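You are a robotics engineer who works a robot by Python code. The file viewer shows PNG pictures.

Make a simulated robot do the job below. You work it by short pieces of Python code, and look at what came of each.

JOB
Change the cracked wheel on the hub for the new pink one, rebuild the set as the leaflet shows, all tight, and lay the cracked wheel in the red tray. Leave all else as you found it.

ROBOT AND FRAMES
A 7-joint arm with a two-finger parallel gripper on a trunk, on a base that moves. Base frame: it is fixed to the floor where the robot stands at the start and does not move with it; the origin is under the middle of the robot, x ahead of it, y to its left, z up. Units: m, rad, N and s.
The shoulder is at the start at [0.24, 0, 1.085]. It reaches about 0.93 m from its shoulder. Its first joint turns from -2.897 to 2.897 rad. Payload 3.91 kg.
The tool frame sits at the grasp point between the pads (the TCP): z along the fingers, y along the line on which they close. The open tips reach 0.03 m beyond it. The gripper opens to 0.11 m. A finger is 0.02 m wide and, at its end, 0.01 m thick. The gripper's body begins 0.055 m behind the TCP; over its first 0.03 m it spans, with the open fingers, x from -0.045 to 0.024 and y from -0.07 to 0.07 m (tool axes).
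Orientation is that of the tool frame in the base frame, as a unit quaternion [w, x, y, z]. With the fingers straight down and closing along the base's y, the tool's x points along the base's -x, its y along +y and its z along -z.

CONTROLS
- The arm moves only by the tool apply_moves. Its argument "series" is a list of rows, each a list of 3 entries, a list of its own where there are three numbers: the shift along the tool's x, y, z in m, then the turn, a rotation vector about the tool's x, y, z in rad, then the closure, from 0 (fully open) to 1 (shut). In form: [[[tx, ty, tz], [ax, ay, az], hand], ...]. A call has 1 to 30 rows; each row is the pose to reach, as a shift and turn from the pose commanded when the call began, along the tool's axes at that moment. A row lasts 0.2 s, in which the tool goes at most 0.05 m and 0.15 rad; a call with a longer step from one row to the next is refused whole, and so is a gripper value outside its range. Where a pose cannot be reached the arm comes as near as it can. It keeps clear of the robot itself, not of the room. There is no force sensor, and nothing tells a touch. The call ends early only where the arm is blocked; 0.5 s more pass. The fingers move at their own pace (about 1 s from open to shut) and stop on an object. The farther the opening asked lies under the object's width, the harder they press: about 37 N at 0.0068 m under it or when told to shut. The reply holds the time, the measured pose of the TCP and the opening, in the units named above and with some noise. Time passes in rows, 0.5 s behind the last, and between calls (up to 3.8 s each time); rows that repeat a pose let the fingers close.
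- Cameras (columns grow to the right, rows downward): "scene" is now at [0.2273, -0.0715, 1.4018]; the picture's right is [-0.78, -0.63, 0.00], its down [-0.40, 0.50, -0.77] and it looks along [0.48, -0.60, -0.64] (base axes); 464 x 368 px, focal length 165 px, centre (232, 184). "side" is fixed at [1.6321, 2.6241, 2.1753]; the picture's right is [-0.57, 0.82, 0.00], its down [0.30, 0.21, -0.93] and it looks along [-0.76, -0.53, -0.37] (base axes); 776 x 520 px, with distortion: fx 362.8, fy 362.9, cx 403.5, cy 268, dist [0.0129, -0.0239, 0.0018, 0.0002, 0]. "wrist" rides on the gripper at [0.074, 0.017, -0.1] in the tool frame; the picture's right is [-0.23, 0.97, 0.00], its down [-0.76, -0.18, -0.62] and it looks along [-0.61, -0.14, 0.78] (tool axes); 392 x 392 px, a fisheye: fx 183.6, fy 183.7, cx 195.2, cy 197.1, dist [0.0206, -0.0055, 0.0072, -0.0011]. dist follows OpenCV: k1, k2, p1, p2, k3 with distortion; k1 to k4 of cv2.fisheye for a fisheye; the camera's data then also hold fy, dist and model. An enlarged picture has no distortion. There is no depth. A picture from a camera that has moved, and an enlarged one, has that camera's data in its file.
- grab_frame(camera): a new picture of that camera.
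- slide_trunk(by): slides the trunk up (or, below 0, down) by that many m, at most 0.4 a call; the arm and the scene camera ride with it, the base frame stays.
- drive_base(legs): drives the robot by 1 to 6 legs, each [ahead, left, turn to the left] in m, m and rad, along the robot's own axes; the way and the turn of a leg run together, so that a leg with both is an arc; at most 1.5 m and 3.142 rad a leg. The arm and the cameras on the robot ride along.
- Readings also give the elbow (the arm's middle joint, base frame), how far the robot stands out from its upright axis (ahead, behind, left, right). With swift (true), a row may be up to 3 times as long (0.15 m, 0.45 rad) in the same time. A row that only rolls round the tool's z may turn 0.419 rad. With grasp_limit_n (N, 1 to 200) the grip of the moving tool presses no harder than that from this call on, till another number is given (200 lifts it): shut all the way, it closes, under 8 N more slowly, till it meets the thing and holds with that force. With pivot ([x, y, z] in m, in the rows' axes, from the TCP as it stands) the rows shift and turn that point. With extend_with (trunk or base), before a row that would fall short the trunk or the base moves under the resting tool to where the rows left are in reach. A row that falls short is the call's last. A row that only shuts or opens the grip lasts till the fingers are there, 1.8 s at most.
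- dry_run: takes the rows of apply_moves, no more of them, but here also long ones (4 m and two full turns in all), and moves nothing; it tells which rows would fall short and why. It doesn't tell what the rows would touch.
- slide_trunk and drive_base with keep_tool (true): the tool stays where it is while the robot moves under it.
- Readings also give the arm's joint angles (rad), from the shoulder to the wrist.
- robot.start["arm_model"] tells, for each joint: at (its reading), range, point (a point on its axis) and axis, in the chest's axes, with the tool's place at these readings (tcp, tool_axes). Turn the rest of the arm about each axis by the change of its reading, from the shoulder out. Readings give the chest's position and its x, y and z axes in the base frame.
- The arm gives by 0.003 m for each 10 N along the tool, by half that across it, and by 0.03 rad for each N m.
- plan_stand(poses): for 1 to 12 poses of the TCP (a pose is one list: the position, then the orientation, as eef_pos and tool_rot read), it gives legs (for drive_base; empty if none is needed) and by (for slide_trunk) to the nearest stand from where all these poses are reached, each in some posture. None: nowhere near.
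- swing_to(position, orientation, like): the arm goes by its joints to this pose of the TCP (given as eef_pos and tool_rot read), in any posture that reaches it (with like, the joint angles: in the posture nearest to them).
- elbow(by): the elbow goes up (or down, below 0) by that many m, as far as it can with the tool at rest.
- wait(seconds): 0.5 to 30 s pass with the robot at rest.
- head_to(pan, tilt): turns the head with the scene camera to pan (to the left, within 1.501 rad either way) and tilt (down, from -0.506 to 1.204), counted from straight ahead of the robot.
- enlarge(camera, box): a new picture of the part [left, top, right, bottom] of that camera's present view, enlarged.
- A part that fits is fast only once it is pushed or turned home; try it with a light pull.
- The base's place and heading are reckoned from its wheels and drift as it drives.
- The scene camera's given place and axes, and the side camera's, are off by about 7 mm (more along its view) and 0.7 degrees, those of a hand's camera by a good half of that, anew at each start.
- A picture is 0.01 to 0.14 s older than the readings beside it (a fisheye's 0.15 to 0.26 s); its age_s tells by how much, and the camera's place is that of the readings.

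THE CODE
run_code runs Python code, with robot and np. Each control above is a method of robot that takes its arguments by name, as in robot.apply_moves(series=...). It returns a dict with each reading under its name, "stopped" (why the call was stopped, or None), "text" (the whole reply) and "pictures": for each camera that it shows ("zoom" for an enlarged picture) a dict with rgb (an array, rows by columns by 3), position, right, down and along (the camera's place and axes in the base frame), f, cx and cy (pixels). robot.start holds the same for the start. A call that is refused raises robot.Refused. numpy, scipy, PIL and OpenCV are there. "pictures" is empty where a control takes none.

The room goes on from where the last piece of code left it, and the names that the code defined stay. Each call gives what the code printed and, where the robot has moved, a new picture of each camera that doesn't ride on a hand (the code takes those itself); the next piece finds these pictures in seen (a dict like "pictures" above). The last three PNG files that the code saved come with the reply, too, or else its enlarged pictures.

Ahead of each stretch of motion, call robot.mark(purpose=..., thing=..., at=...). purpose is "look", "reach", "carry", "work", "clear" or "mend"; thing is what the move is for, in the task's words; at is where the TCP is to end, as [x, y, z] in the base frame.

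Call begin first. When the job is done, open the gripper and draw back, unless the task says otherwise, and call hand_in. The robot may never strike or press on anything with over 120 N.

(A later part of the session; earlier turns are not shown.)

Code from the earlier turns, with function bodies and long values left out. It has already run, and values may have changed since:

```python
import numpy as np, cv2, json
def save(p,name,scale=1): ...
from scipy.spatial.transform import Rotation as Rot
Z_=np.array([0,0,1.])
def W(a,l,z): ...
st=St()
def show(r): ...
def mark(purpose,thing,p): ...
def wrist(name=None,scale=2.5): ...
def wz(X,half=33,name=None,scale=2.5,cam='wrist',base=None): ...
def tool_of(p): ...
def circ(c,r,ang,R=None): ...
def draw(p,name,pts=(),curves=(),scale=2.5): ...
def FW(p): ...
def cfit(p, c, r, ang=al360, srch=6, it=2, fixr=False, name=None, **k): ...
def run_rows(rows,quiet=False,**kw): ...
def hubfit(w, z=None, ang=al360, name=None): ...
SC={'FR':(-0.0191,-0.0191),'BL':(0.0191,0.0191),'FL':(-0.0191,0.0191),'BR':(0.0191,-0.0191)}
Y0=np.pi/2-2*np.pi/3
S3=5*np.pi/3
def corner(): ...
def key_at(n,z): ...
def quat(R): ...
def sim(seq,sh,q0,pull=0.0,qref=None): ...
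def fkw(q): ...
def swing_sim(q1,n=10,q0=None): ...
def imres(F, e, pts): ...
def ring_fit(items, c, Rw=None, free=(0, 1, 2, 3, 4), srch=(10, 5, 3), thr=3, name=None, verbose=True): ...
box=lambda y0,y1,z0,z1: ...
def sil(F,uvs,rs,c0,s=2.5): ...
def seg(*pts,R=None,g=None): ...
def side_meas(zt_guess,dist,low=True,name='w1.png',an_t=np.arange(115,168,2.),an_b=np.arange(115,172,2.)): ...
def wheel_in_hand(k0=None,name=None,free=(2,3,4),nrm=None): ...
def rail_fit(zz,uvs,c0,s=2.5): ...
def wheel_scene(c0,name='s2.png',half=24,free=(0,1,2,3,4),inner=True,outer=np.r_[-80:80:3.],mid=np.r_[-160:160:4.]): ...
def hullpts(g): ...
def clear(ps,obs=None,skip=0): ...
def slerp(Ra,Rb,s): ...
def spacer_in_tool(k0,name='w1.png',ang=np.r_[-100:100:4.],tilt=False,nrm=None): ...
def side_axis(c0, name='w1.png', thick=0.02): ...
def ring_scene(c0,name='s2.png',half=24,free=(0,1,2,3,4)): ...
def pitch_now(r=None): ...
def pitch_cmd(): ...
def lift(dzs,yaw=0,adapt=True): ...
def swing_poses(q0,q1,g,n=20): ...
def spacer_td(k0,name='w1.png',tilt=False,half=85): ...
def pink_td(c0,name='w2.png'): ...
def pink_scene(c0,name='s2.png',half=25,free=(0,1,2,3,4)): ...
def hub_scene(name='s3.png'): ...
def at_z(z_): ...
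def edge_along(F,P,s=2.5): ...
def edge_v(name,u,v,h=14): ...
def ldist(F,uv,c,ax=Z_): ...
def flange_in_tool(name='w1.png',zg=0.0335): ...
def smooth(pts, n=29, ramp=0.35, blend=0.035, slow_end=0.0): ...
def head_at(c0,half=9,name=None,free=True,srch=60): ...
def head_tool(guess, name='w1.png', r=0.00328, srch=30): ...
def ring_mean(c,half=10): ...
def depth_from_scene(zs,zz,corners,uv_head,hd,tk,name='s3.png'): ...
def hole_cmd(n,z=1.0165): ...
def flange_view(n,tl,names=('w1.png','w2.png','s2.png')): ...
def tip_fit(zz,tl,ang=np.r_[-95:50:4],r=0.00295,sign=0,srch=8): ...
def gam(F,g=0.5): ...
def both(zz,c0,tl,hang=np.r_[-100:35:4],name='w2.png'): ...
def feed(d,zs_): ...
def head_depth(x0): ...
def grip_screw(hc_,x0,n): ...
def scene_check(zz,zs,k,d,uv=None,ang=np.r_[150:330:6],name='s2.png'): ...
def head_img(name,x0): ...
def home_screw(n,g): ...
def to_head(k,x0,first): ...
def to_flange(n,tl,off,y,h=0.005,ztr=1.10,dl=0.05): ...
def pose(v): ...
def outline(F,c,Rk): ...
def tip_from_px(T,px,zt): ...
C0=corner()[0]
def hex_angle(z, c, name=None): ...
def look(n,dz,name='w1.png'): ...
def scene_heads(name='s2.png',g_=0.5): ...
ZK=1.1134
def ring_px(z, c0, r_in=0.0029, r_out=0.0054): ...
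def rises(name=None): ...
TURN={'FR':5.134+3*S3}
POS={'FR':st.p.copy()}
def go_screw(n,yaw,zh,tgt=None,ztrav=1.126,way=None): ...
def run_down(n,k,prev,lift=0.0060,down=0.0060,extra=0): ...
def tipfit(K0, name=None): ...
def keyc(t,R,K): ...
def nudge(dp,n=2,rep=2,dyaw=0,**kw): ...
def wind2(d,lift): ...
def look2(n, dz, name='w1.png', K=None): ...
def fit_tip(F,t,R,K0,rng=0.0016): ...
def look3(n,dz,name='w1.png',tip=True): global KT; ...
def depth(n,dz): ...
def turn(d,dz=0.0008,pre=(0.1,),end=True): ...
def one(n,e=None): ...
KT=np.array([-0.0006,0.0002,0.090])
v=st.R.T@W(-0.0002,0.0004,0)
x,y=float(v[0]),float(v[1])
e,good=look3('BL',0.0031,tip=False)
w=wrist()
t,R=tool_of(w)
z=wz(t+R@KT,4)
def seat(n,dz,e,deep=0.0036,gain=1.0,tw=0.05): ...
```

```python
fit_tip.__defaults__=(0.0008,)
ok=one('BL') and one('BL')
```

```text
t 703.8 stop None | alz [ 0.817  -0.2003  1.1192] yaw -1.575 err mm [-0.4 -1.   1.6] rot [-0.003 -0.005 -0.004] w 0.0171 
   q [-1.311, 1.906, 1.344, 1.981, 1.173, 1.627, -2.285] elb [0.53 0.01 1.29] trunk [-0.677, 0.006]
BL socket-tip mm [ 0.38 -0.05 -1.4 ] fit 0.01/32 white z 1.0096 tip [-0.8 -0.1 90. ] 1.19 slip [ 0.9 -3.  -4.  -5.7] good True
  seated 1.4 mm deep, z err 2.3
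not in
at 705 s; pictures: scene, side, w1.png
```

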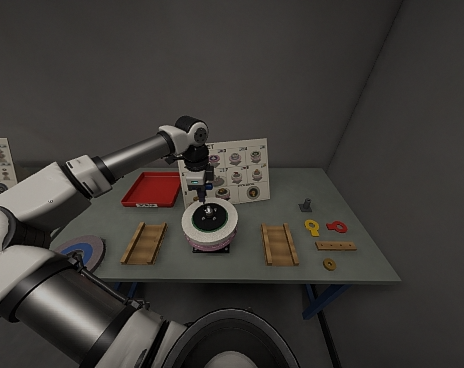

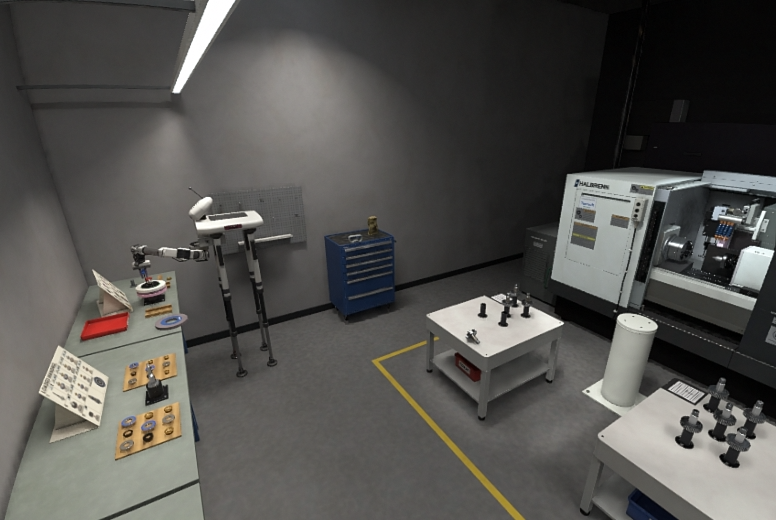

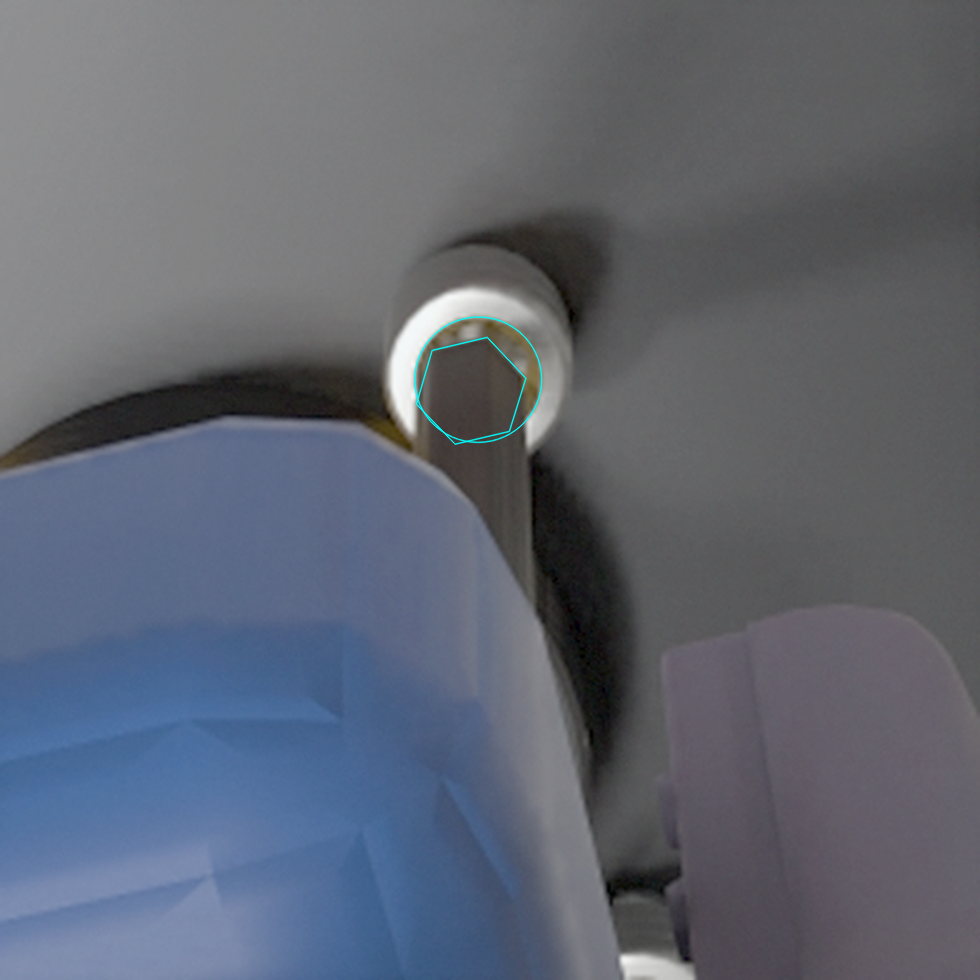

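```python
def seat(n,dz,e,gain=1.0,tw=0.05):
    v=st.R.T@(e*[gain,gain,0]); top=-e[2]; x,y=float(v[0]),float(v[1]); tot=st.p[2]-(ZK+dz-0.0042); deep=tot-top
    zs=[top*0.6,top+0.0006,top+0.0006+(deep-0.0006)*0.35,top+0.0006+(deep-0.0006)*0.7,tot,tot]; ys=[0,0,tw,-tw*0.6,0,0]
    rows=[[[x,y,float(z)],[0,0,float(a)],1.0] for z,a in zip(zs,ys)]
    r=run_rows(rows,quiet=True); assert not r['stopped']
    dp=depth(n,dz); ze=(np.array(r['eef_pos'])-st.p)[2]; print('  seated %.1f mm deep, z err %.1f'%(dp*1000,ze*1000)); return dp
def turn(d,dz=0.0008,pre=(0.1,),z0=0):
    s=np.sign(d); pre=list(pre); rest=abs(d)-pre[-1]; n=int(np.ceil(rest/0.415)); a=list(pre)+list(pre[-1]+rest*np.cumsum([1]*n+[0.4])/(n+0.4))
    r=run_rows([[[0,0,float(z0+dz*v/abs(d))],[0,0,float(-s*v)],1.0] for v in a]); assert not r['stopped']; st.yaw+=d; return r
d=Y0-st.yaw; turn(d,0.0008,z0=0.0010); TURN['BL']-=d; print(rises(), depth('BL',0.0014))
ok=one('BL')
```

```text
t 708.5 stop None | alz [ 0.8167 -0.1985  1.1133] yaw -0.524 err mm [-1.1  0.9  2.5] rot [-0.004 -0.006 -0.   ] w 0.0171 
   q [-1.269, 1.758, 1.265, 1.983, 1.272, 1.761, 2.899] elb [0.54 0.02 1.24] trunk [-0.677, 0.006]
{'FR': (0.09, 0.1, 97), 'BL': (1.29, -0.0, 86), 'FL': (0.22, 0.13, 94), 'BR': (3.52, -0.05, 91)} 0.0020302748609453136
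t 712.4 stop None | alz [ 0.8175 -0.199   1.1174] yaw -1.569 err mm [-0.3  0.4  0.8] rot [-0.002 -0.003  0.002] w 0.0171 
   q [-1.316, 1.948, 1.375, 1.981, 1.15, 1.587, -2.276] elb [0.52 0.   1.3 ] trunk [-0.677, 0.006]
BL socket-tip mm [-0.18  0.12 -2.05] fit 0.02/32 white z 1.0092 tip [-0.8 -0.1 90. ] 1.23 slip [ 0.3 -2.8 -3.6 -5.3] good True
  seated 1.7 mm deep, z err 3.1
t 717.2 stop None | alz [ 0.8169 -0.1985  1.114 ] yaw -0.523 err mm [-0.7  0.8  4.2] rot [-0.003 -0.01   0.001] w 0.0171 
   q [-1.26, 1.719, 1.248, 1.991, 1.302, 1.789, 2.883] elb [0.55 0.02 1.23] trunk [-0.677, 0.006]
   {'FR': (0.28, 0.22, 96), 'BL': (0.7, 0.11, 81), 'FL': (0.42, 0.25, 95), 'BR': (3.73, 0.04, 91)} turned 20.9
at 717 s; pictures: scene, side, w1.png, s1.png
```

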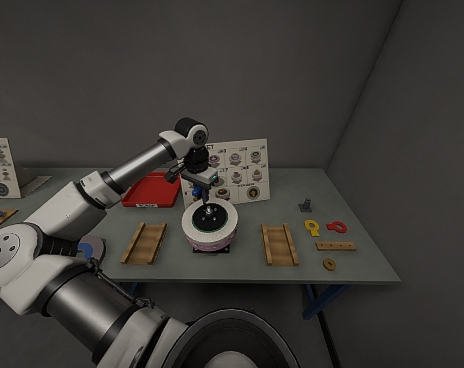

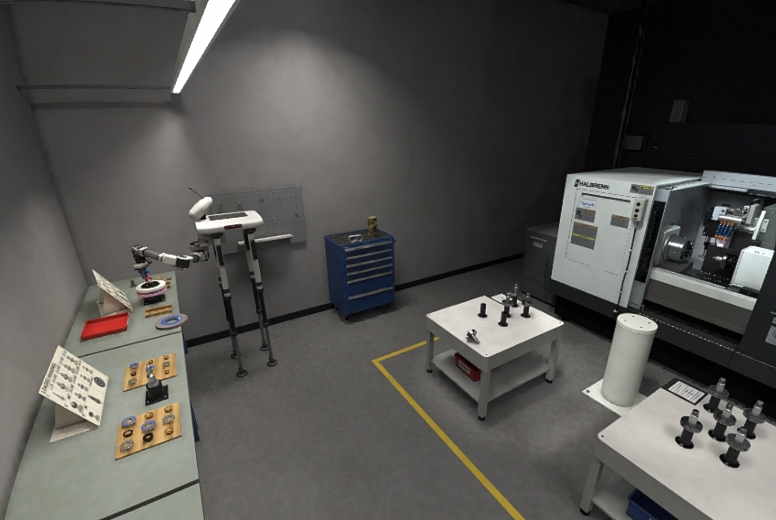

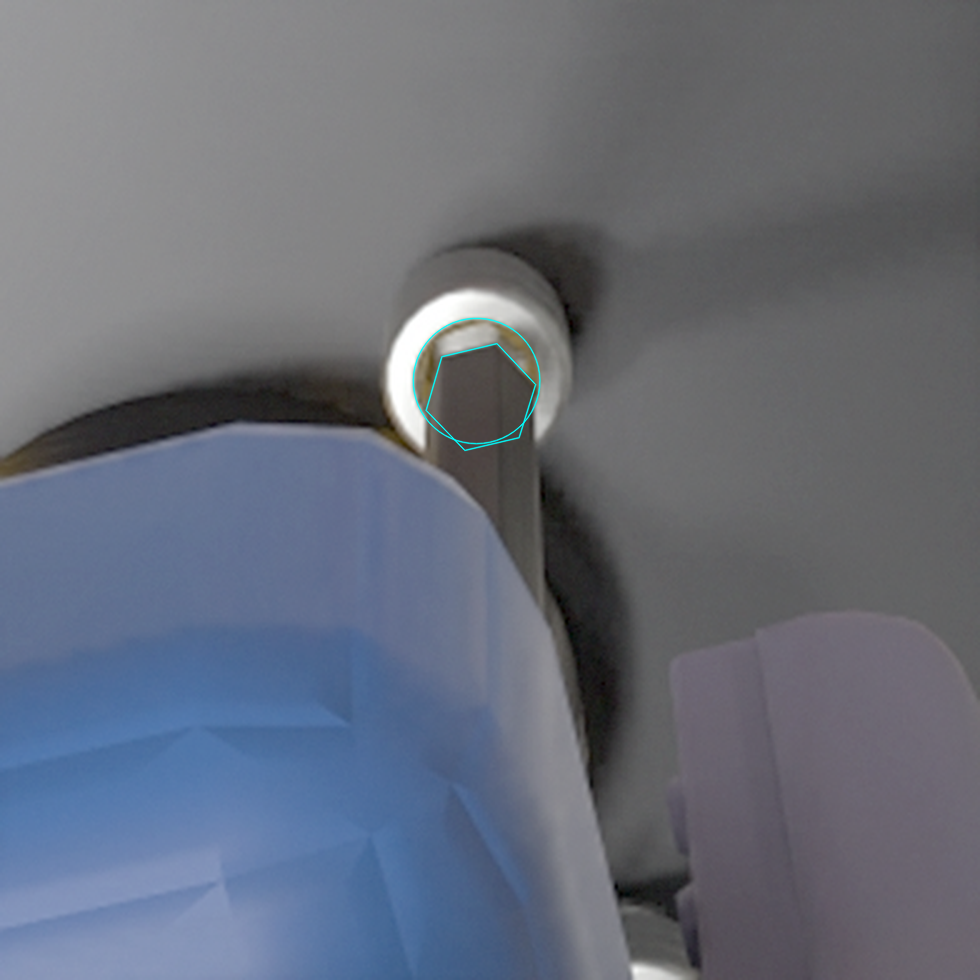

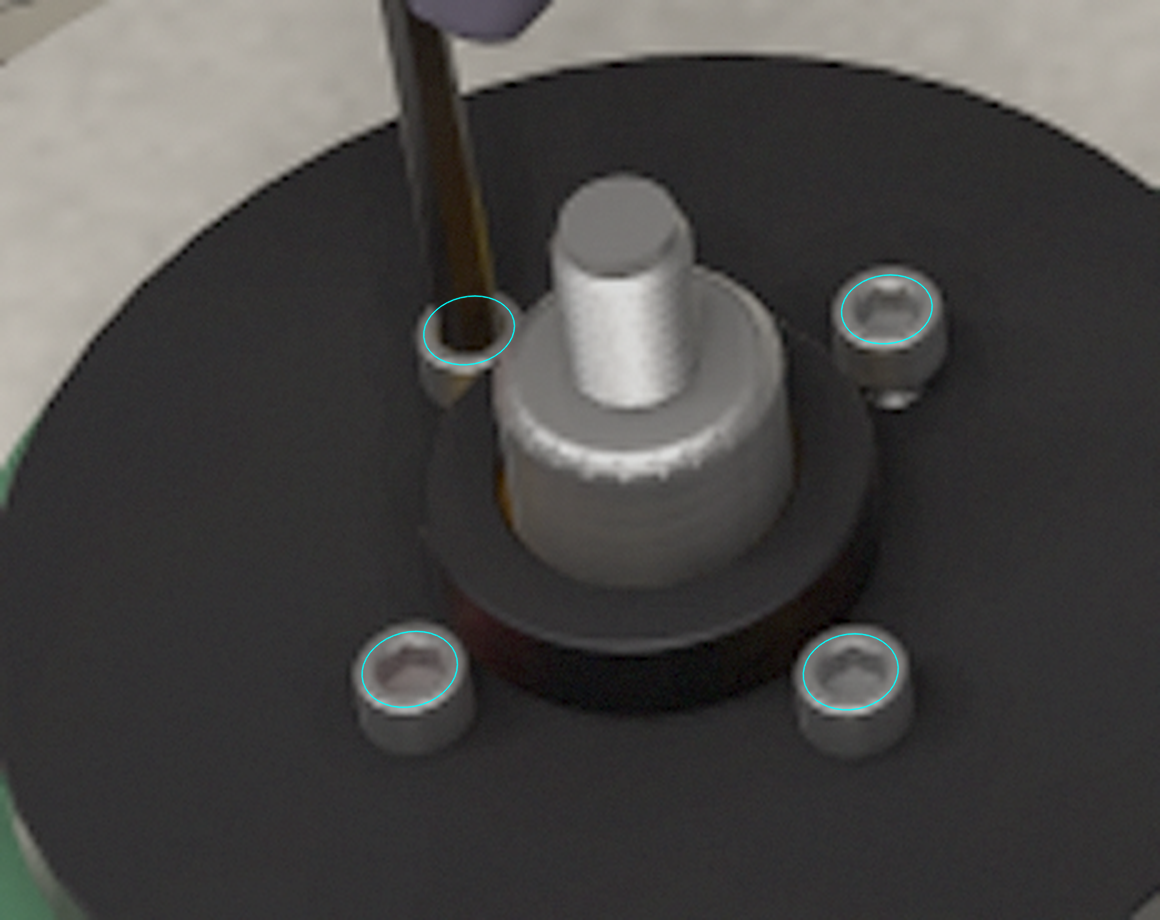

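```python
def hexof(n,dz,name=None):
    w=wrist(); hb=hubfit(w); c0=hb[0]+W(*SC[n],0.0158+dz); z=wz(c0,8); F=FW(z)
    a=cfit(F,c0,0.00328,np.arange(0,360,6.),srch=8,it=3,sign=1,fixr=True); ph,hx=hex_angle(z,a[0])
    if name: draw(gam(F,0.6),name,curves=[circ(a[0],0.00328,np.linspace(0,6.29,60)),hx])
    ys=[round(np.radians(ph-90+60*k),3) for k in range(3,9) if 3.9<np.radians(ph-90+60*k)<5.35]
    print(n,'corner',ph,'fit %.2f/%d'%(a[2]*1000,a[3]),'start yaws',ys); return ys
hexof('FL',0.0005,'h1.png')
mark('work','socket screw',key_at('BR',1.1134))
tgt=POS['BL']+W(0,-0.0382,0)
r=go_screw('BR',5.27,1.1190,tgt=tgt)
e,good=look3('BR',0.0039); print(rises('s1.png'))
```

```text
FL corner 14.999999999999998 fit 0.01/60 start yaws [np.float64(3.927), np.float64(4.974)]
t 721.9 stop None | alz [ 0.817  -0.2371  1.1209] yaw -1.019 err mm [-0.6  0.4  1.9] rot [-0.007 -0.002 -0.006] w 0.0171 
   q [-1.251, 1.984, 1.374, 1.998, 1.114, 1.566, -2.908] elb [ 0.54 -0.01  1.31] trunk [-0.677, 0.006]
BR socket-tip mm [ 0.52 -0.32 -2.56] fit 0.01/31 white z 1.0083 tip [-0.8 -0.3 90. ] 1.05 slip [-1.9 -3.  -2.8 -3.9] good True
{'FR': (0.25, 0.2, 94), 'BL': (0.62, 0.07, 65), 'FL': (0.41, 0.22, 94), 'BR': (3.74, 0.07, 97)}
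at 722 s; pictures: scene, side, h1.png, w1.png, s1.png
```

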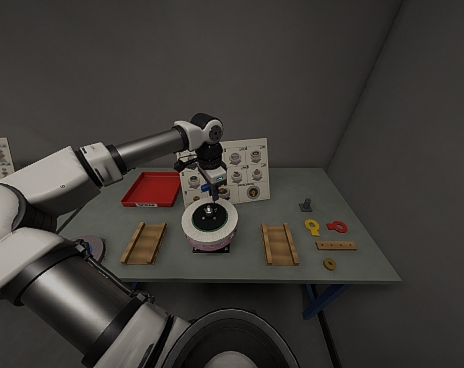

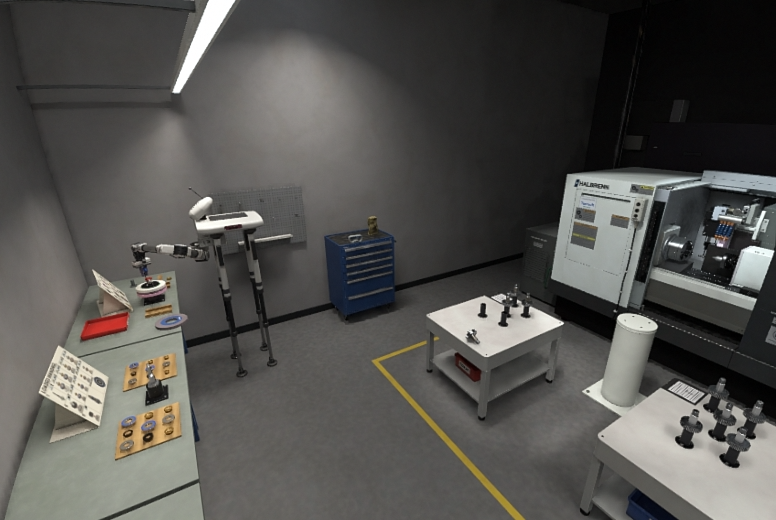

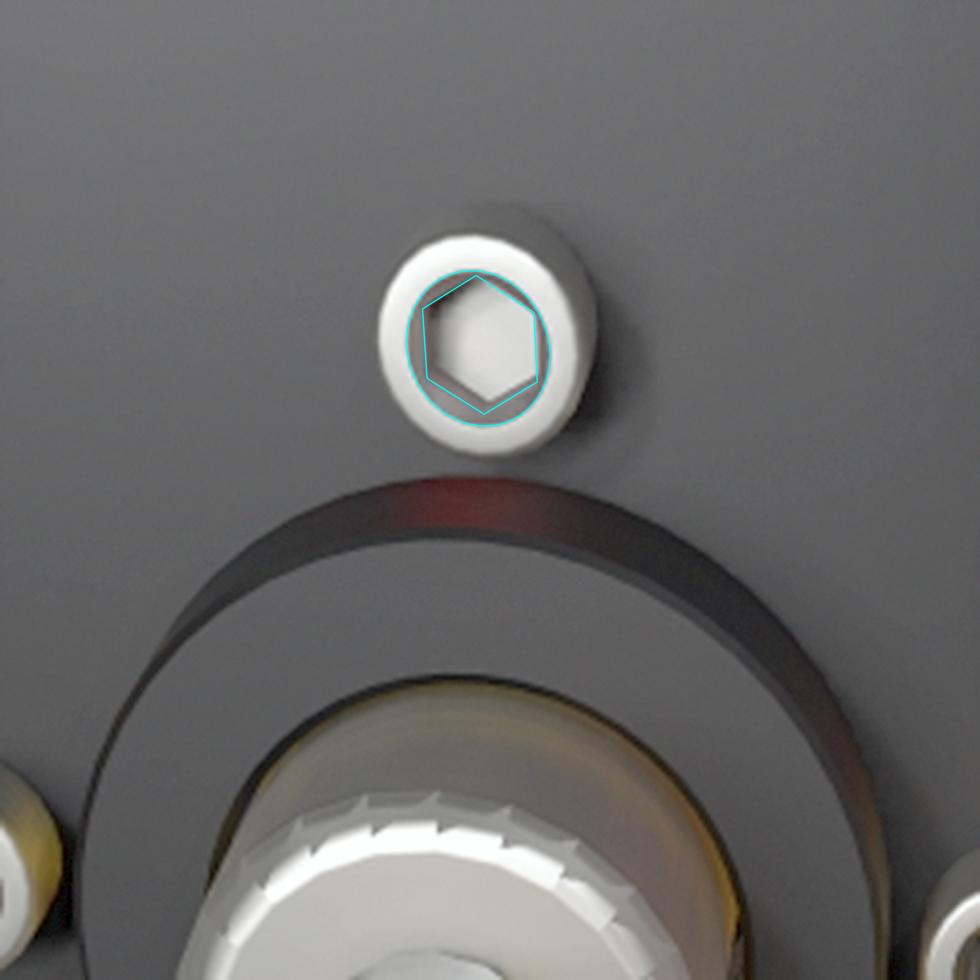

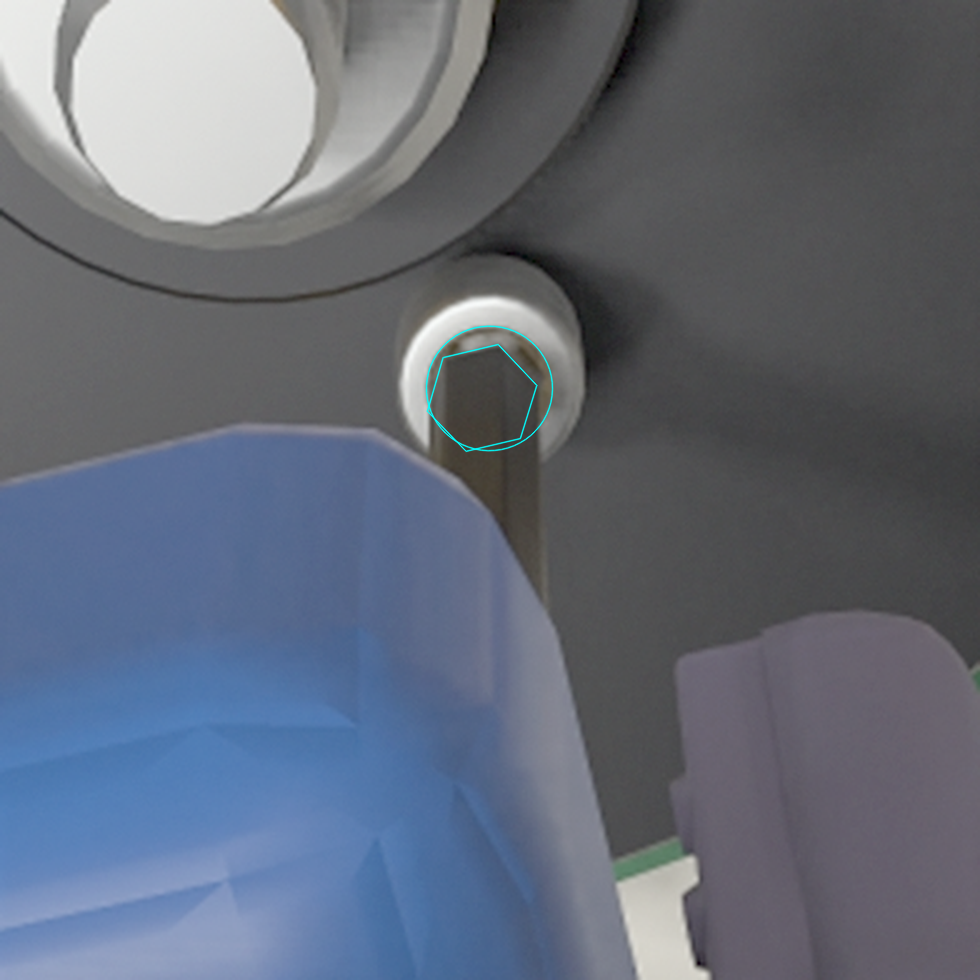

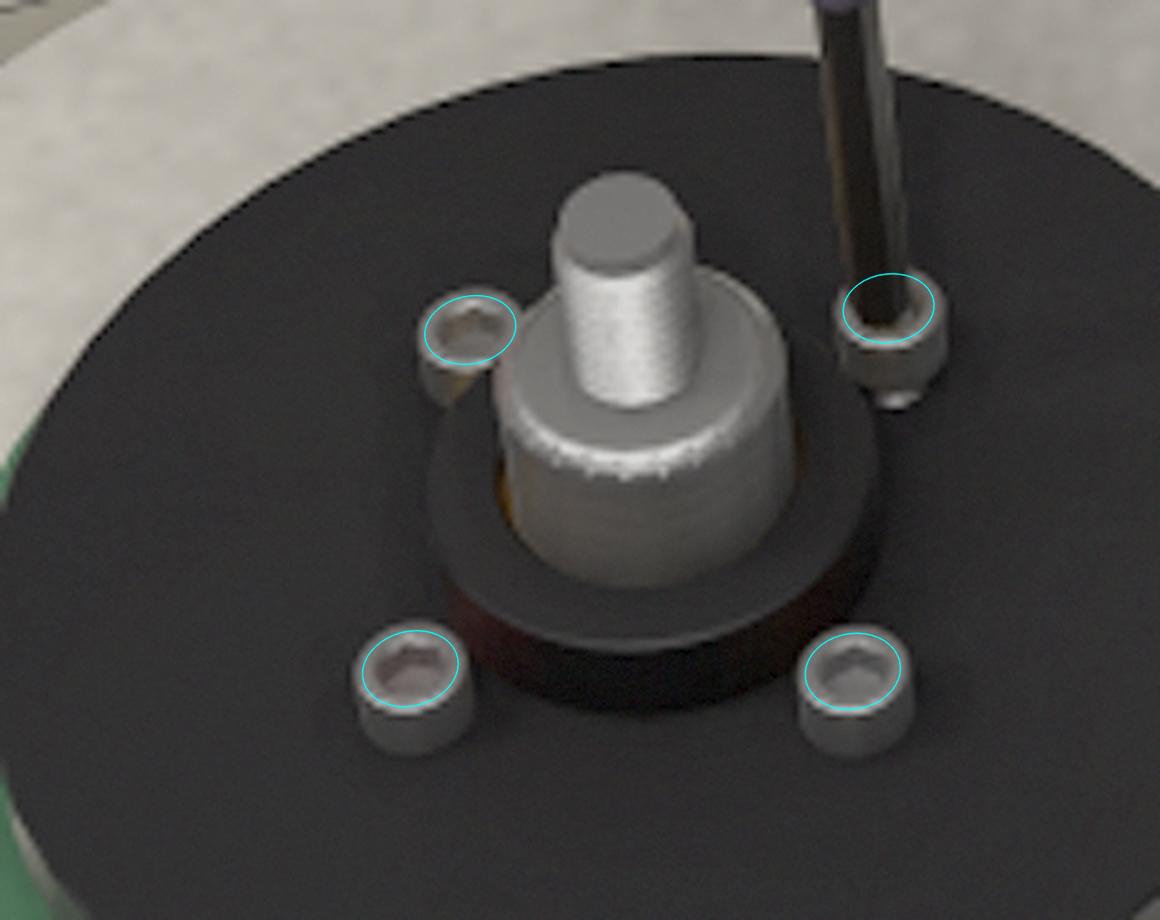

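```python
def one(n,e=None):
    dz=max(0,0.0039-TURN.get(n,0)/(2*np.pi)*0.001)
    if e is None:
        wind2(S3,0.0060)
        e,good=look3(n,dz)
        if not good or np.linalg.norm(e[:2])>0.002: print('check the picture'); return False
    if seat(n,dz,e)<0.0012: print('not in'); return False
    d=Y0-st.yaw; turn(d,-d/(2*np.pi)*0.001); TURN[n]=TURN.get(n,0)-d; POS[n]=st.p.copy()
    print('  ',rises('s1.png'),'turned %.1f'%TURN[n]); return True
ok=one('BR',e) and one('BR') and one('BR') and one('BR')
```

```text
seated 2.5 mm deep, z err 3.7
t 726.8 stop None | alz [ 0.818  -0.2377  1.1152] yaw -0.524 err mm [-0.1  0.1  3. ] rot [-0.004 -0.006 -0.   ] w 0.0171 
   q [-1.197, 1.772, 1.269, 2.011, 1.258, 1.744, 2.8] elb [0.56 0.01 1.24] trunk [-0.677, 0.006]
   {'FR': (0.15, 0.11, 98), 'BL': (0.57, -0.03, 71), 'FL': (0.35, 0.14, 98), 'BR': (2.81, -0.08, 111)} turned 5.8
t 730.6 stop None | alz [ 0.8183 -0.2378  1.1202] yaw -1.570 err mm [0.1 0.  2. ] rot [-0.004 -0.007  0.   ] w 0.0171 
   q [-1.239, 1.934, 1.346, 2.0, 1.15, 1.607, -2.377] elb [ 0.54 -0.    1.29] trunk [-0.677, 0.006]
BR socket-tip mm [-0.23 -0.12 -3.51] fit 0.02/32 white z 1.0096 tip [-0.9 -0.1 90. ] 1.22 slip [-2.4 -3.5 -3.  -5.5] good True
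  seated 2.2 mm deep, z err 2.3
t 735.4 stop None | alz [ 0.8175 -0.2379  1.1151] yaw -0.527 err mm [-0.4  0.1  3.8] rot [-0.002 -0.006 -0.004] w 0.0171 
   q [-1.19, 1.758, 1.257, 2.007, 1.265, 1.765, 2.796] elb [0.57 0.01 1.24] trunk [-0.677, 0.006]
   {'FR': (0.17, 0.1, 99), 'BL': (0.5, 0.0, 71), 'FL': (0.38, 0.12, 99), 'BR': (1.94, -0.1, 109)} turned 11.0
t 739.2 stop None | alz [ 0.8167 -0.2372  1.1189] yaw -1.573 err mm [-1.2  0.7  1.6] rot [ 0.001 -0.003 -0.002] w 0.0171 
   q [-1.232, 1.909, 1.335, 2.004, 1.169, 1.628, -2.388] elb [0.55 0.   1.29] trunk [-0.677, 0.006]
BR socket-tip mm [-0.33 -0.11 -3.12] fit 0.01/33 white z 1.0097 tip [-0.9 -0.1 90. ] 1.24 slip [-2.4 -3.5 -3.  -5.5] good True
  seated 2.0 mm deep, z err 2.6
t 744.2 stop None | alz [ 0.8186 -0.2378  1.1135] yaw -0.519 err mm [1.  0.3 3. ] rot [-0.    -0.006  0.004] w 0.0171 
   q [-1.183, 1.733, 1.244, 2.011, 1.283, 1.785, 2.782] elb [0.57 0.01 1.23] trunk [-0.677, 0.006]
   {'FR': (0.09, 0.13, 100), 'BL': (0.47, -0.0, 69), 'FL': (0.25, 0.14, 99), 'BR': (1.07, -0.05, 111)} turned 16.3
t 748.0 stop None | alz [ 0.8175 -0.2378  1.1186] yaw -1.573 err mm [-0.1  0.3  2.1] rot [-0.002  0.004 -0.002] w 0.0171 
   q [-1.236, 1.932, 1.349, 1.998, 1.148, 1.611, -2.375] elb [0.55 0.   1.3 ] trunk [-0.677, 0.006]
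BR socket-tip mm [ 0.67 -0.49 -3.09] fit 0.01/32 white z 1.0092 tip [-0.8 -0.2 90. ] 1.22 slip [-2.7 -4.  -3.4 -5.7] good True
  seated 2.1 mm deep, z err 2.7
t 752.7 stop None | alz [ 0.8168 -0.2386  1.1135] yaw -0.526 err mm [-1.5 -0.1  3.8] rot [ 0.004 -0.002 -0.002] w 0.0171 
   q [-1.187, 1.756, 1.267, 2.014, 1.276, 1.761, 2.789] elb [0.56 0.01 1.24] trunk [-0.677, 0.006]
   {'FR': (0.15, 0.11, 97), 'BL': (0.48, -0.0, 72), 'FL': (0.34, 0.14, 103), 'BR': (0.3, -0.06, 108)} turned 21.5
at 753 s; pictures: scene, side, w1.png, s1.png
```

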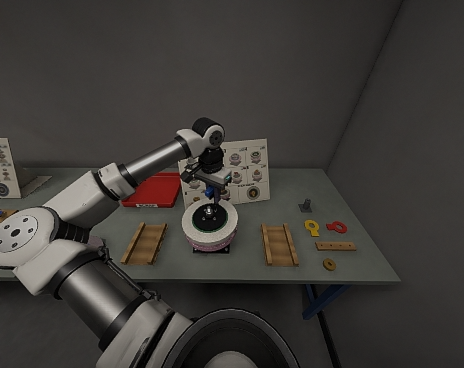

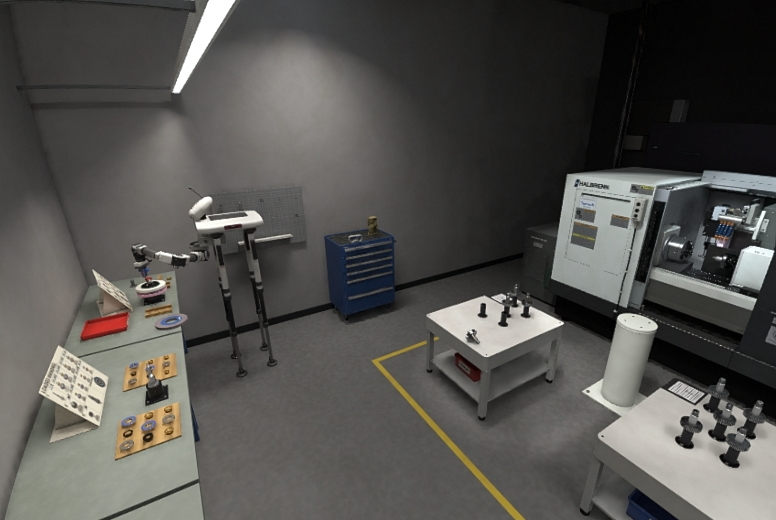

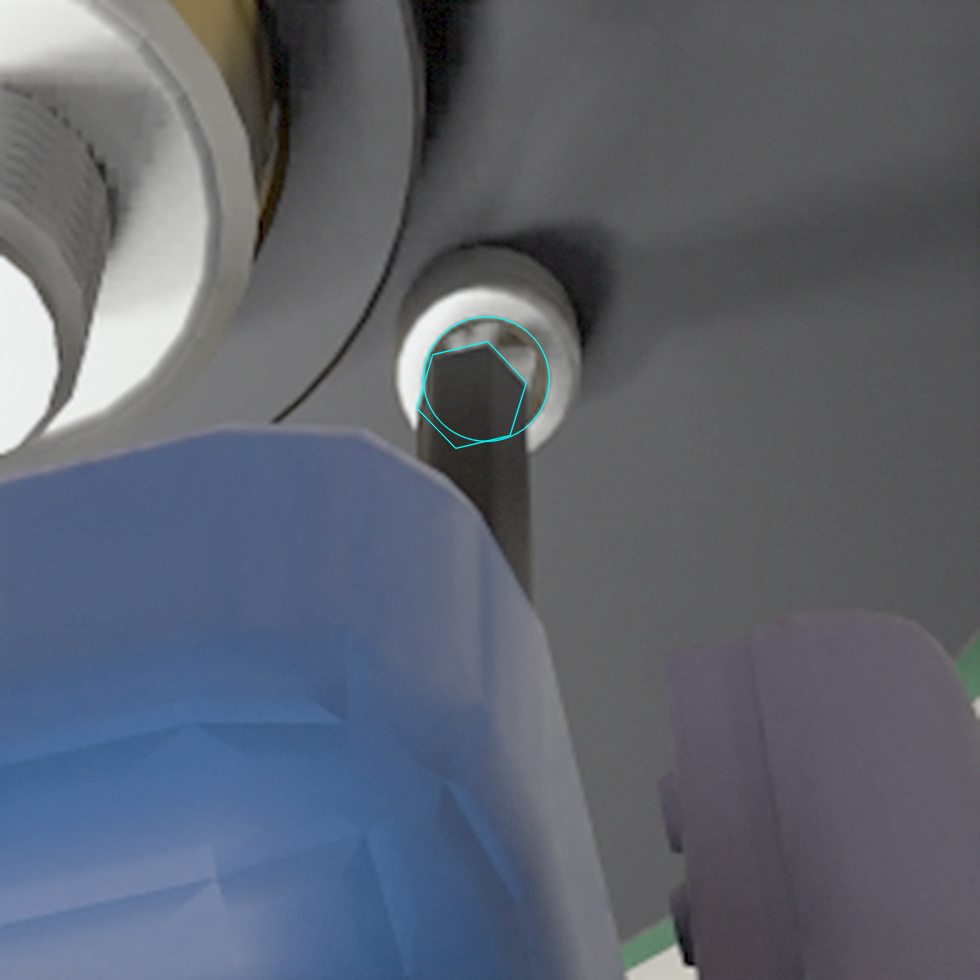

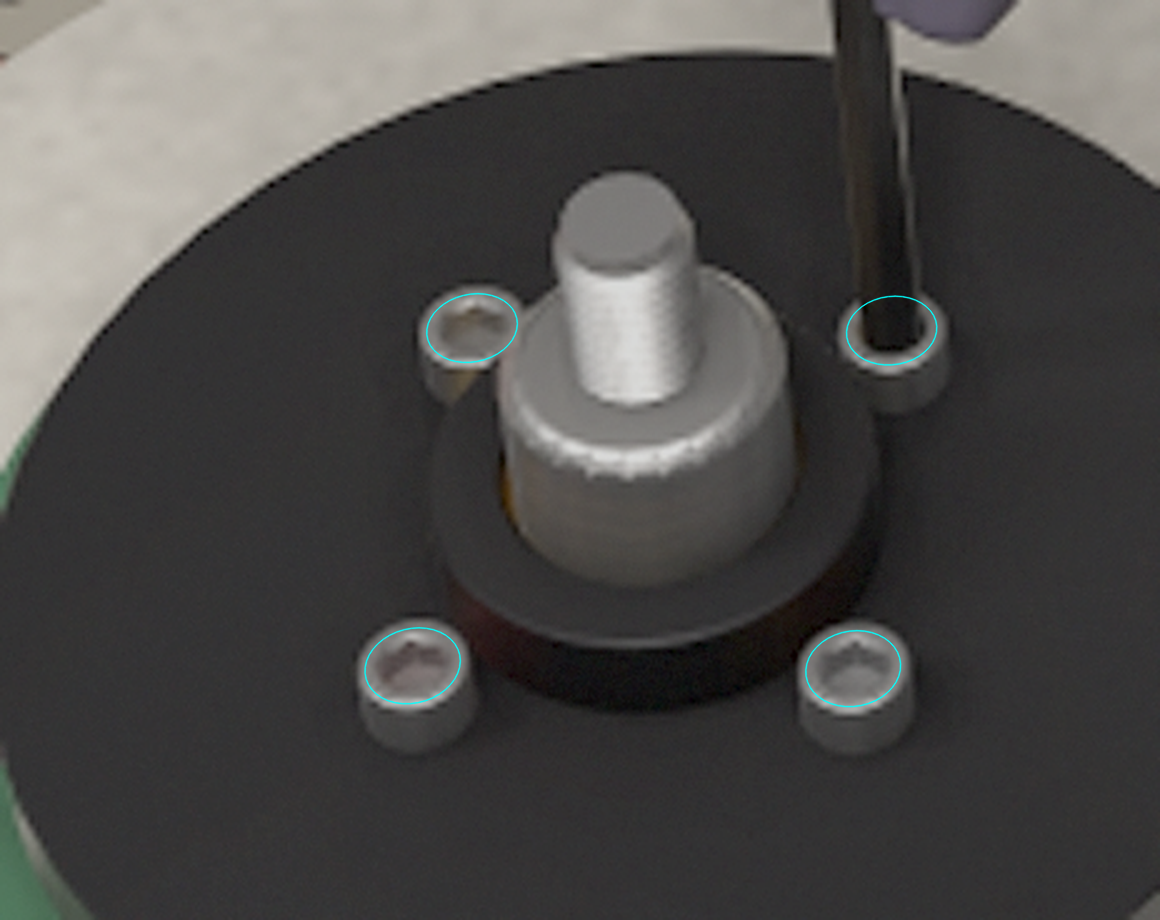

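```python
def yawerr(r):
    R=Rot.from_quat(np.roll(r['tool_rot'],-1)).as_matrix(); return float(Rot.from_matrix(R@st.R.T).as_rotvec()[2])
print([k for k in st.last.keys()])
def step(n,d,dzr=True):
    r=run_rows([[[0,0,float(d/(2*np.pi)*0.001*0.5)],[0,0,float(d*0.55)],1.0],[[0,0,float(d/(2*np.pi)*0.001)],[0,0,float(d)],1.0]],quiet=True)
    if r['stopped']: return r,9,9
    st.yaw-=d; TURN[n]+=d; ye=yawerr(r); wd=[v for k,v in r.items() if 'open' in k or 'width' in k or 'grip' in k]
    print('  turned %.2f yaw err %.4f'%(TURN[n],ye),wd,(corner()[0]-C0).round(1)); return r,ye,wd
wind2(S3,0.0060); e,good=look3('BR',0.0005)
if good and seat('BR',0.0005,e)>0.0012:
    turn(-1.9,0.0003); TURN['BR']+=1.9; print(yawerr(st.last), rises('s1.png'))
```

```text
['stopped', 'text', 'time', 'eef_pos', 'tool_rot', 'gripper_width', 'joint angles', 'elbow', "joints allow a turn about the tool's z of", 'trunk travel left (down, up)', 'robot x, y, heading', 'stands out', 'chest position', 'chest axes', 'head pan, tilt', 'pictures']
t 756.6 stop None | alz [ 0.8186 -0.2379  1.1177] yaw -1.570 err mm [0.4 0.7 2. ] rot [-0.003 -0.005  0.   ] w 0.0171 
   q [-1.229, 1.906, 1.339, 2.004, 1.173, 1.627, -2.391] elb [0.55 0.   1.29] trunk [-0.677, 0.006]
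BR socket-tip mm [-0.58  0.03 -2.36] fit 0.01/32 white z 1.0086 tip [-1.1 -0.  90. ] 1.12 slip [-2.5 -3.8 -3.4 -5.7] good True
  seated 2.1 mm deep, z err 3.6
t 759.9 stop None | alz [ 0.8179 -0.2385  1.1129] yaw 2.806 err mm [0.2 0.  3.5] rot [ 0.    -0.006 -0.006] w 0.0171 
   q [-1.197, 1.773, 1.272, 2.011, 1.26, 1.744, -0.531] elb [0.56 0.01 1.24] trunk [-0.677, 0.006]
-0.006431248895374497 {'FR': (0.1, 0.11, 101), 'BL': (0.49, -0.0, 70), 'FL': (0.3, 0.12, 99), 'BR': (0.0, -0.08, 111)}
at 760 s; pictures: scene, side, w1.png, s1.png
```

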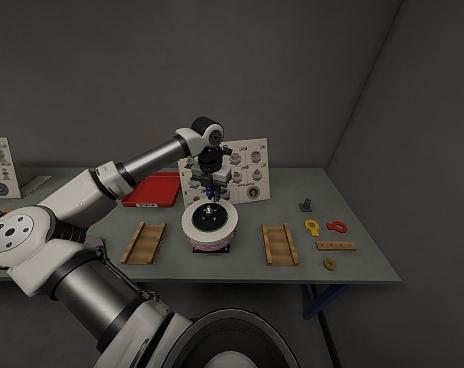

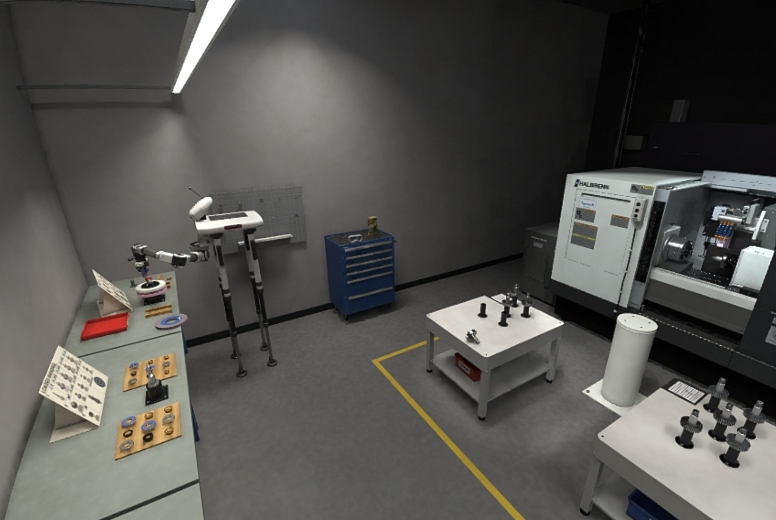

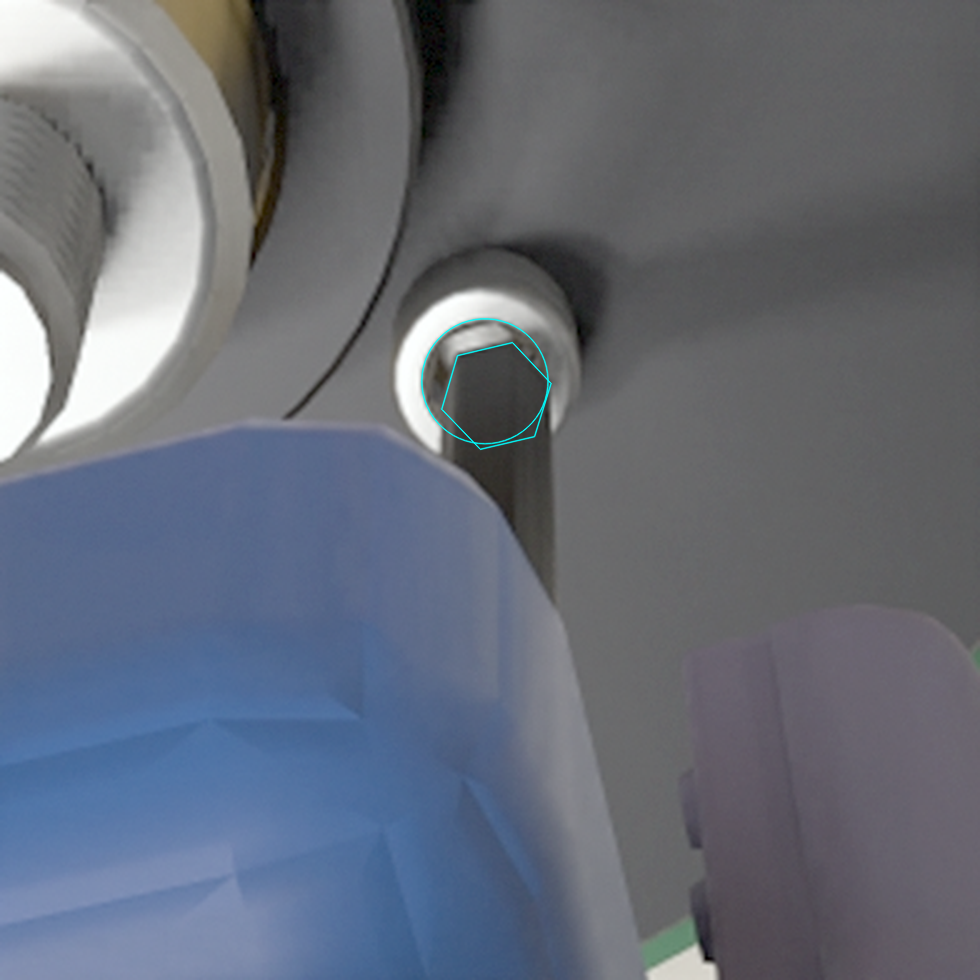

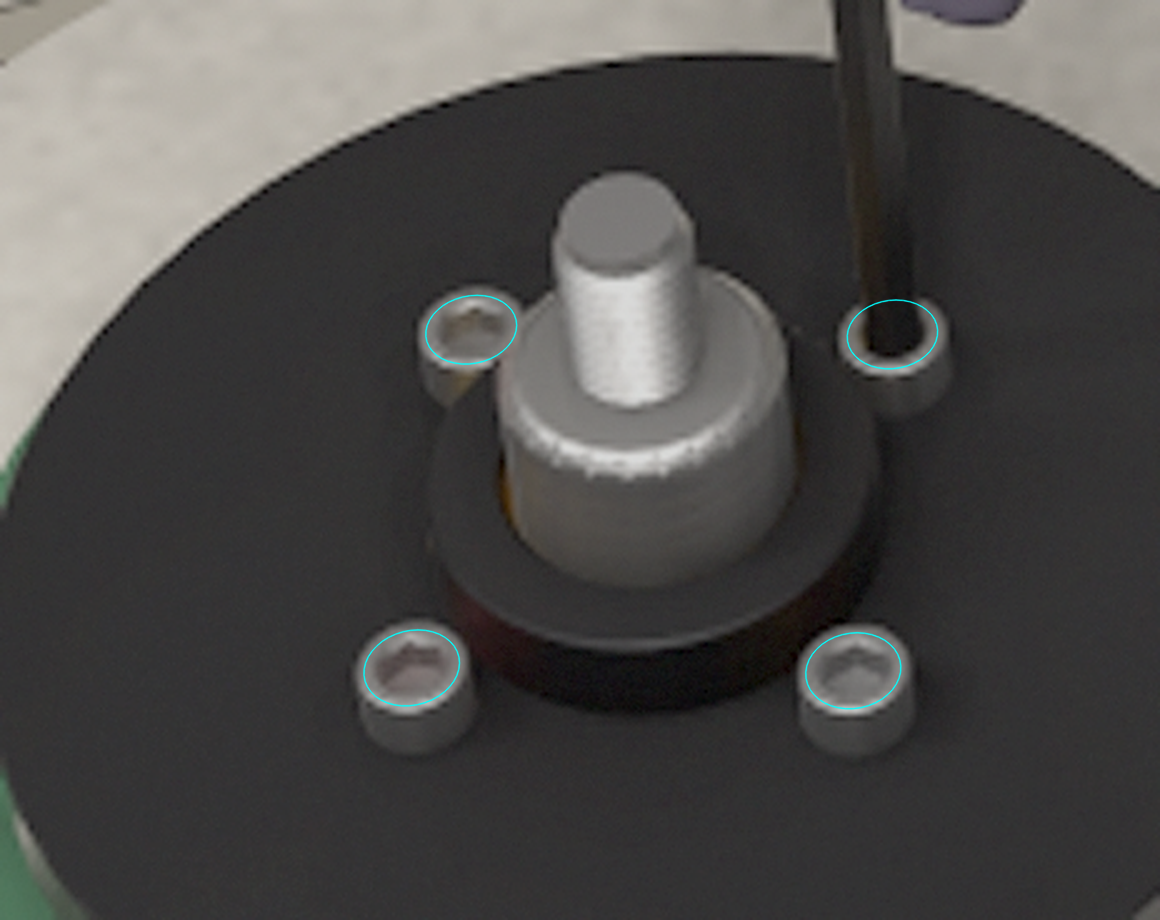

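```python
def step(n,d):
    r=run_rows([[[0,0,float(d/(2*np.pi)*0.001)],[0,0,float(d)],1.0]],quiet=True)
    if r['stopped']: return r,9,9
    st.yaw-=d; TURN[n]+=d; ye=yawerr(r); wd=r['gripper_width']
    print('  turned %.2f yaw %.2f err %.4f w %.4f'%(TURN[n],st.yaw,ye,wd),(corner()[0]-C0).round(1)); return r,ye,wd
for i in range(9):
    r,ye,wd=step('BR',0.35)
    if ye>0.011 or wd>0.0174: break
print(rises('s1.png')); save(corner()[1],'w1.png',2)
```

```text
turned 23.75 yaw 2.46 err -0.0013 w 0.0171 [-4.5 -5.  -4.9 -9.4]
  turned 24.10 yaw 2.11 err -0.0010 w 0.0171 [-4.2 -5.2 -5.3 -4.2]
  turned 24.45 yaw 1.76 err -0.0023 w 0.0171 [-4.  -5.2 -4.7 -1.8]
  turned 24.80 yaw 1.41 err 0.0016 w 0.0171 [-4.4 -4.8 -3.9 -1.1]
  turned 25.15 yaw 1.06 err -0.0016 w 0.0171 [-4.1 -4.5 -4.1 -1.6]
  turned 25.50 yaw 0.71 err -0.0022 w 0.0171 [-3.5 -2.8 -2.9 -1.8]
  turned 25.85 yaw 0.36 err 0.0006 w 0.0171 [-2.6 -3.  -2.9 -1.6]
  turned 26.20 yaw 0.01 err 0.0024 w 0.0171 [-2.2 -3.  -2.4 -2.3]
  turned 26.55 yaw -0.34 err 0.0109 w 0.0171 [-1.6 -3.2 -3.  -4.9]
{'FR': (0.28, 0.24, 100), 'BL': (0.65, 0.06, 69), 'FL': (0.48, 0.24, 100), 'BR': (0.0, 0.0, 107)}
at 766 s; pictures: scene, side, s1.png, w1.png
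```

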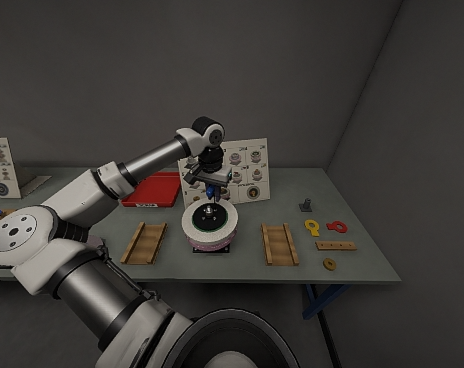

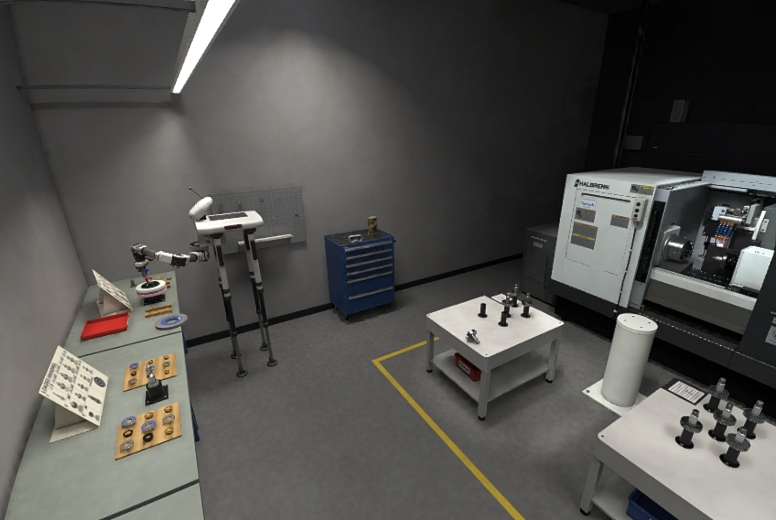

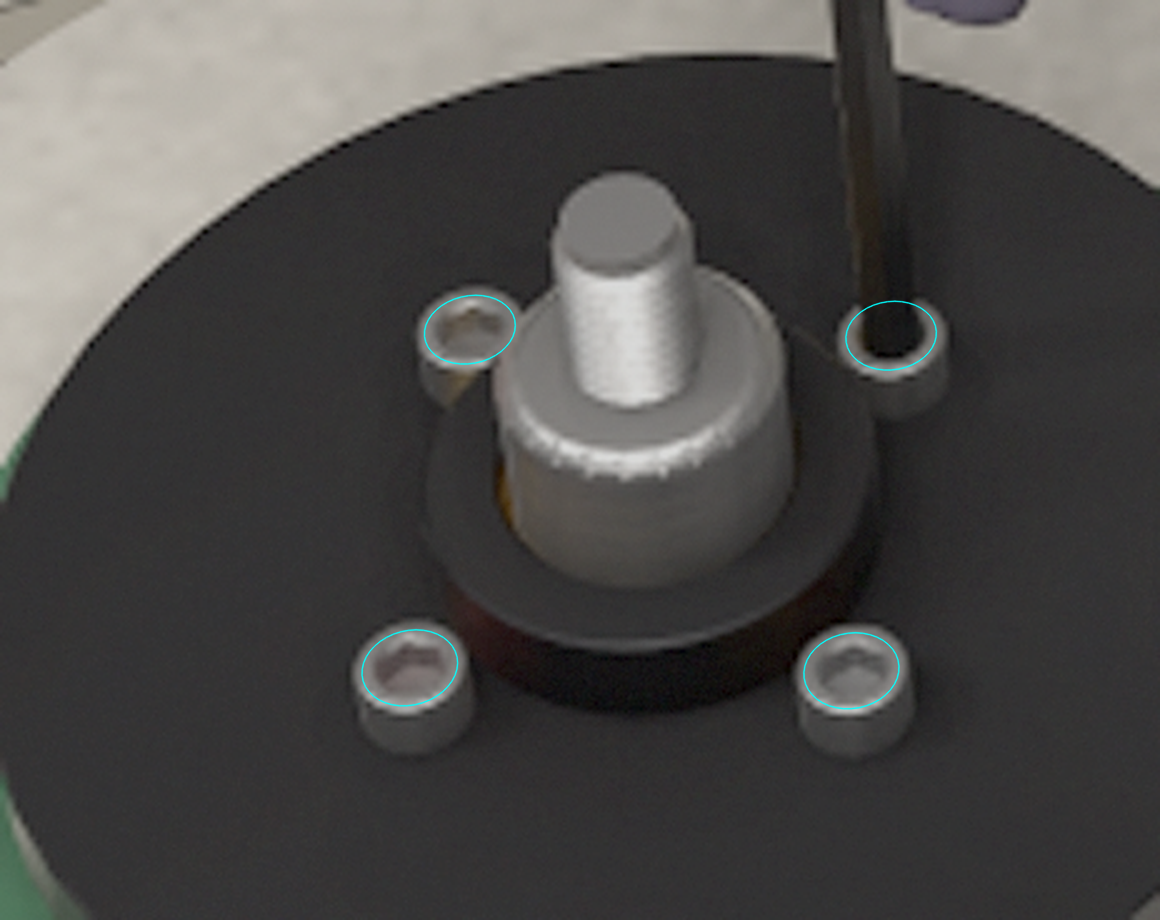

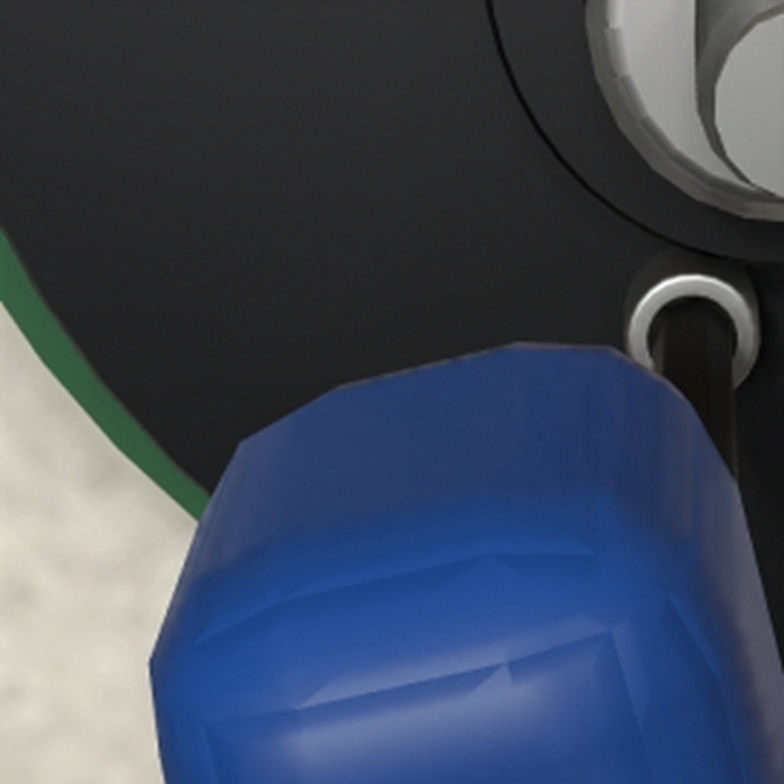

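```python
print(st.last["joints allow a turn about the tool's z of"], st.last['joint angles'])
for i in range(2):
    r,ye,wd=step('BR',0.15)
    if ye>0.022 or wd>0.0176: break
print(st.last["joints allow a turn about the tool's z of"]); save(corner()[1],'w1.png',2)
```

```text
[0.349, -2.269] [-1.189, 1.765, 1.269, 2.007, 1.264, 1.756, 2.597]
  turned 26.70 yaw -0.49 err 0.0085 w 0.0171 [-1.9 -3.  -3.6 -4.8]
  turned 26.85 yaw -0.64 err 0.0100 w 0.0171 [-1.9 -2.8 -3.5 -4.8]
[0.175, -2.618]
at 767 s; pictures: scene, side, w1.png
```

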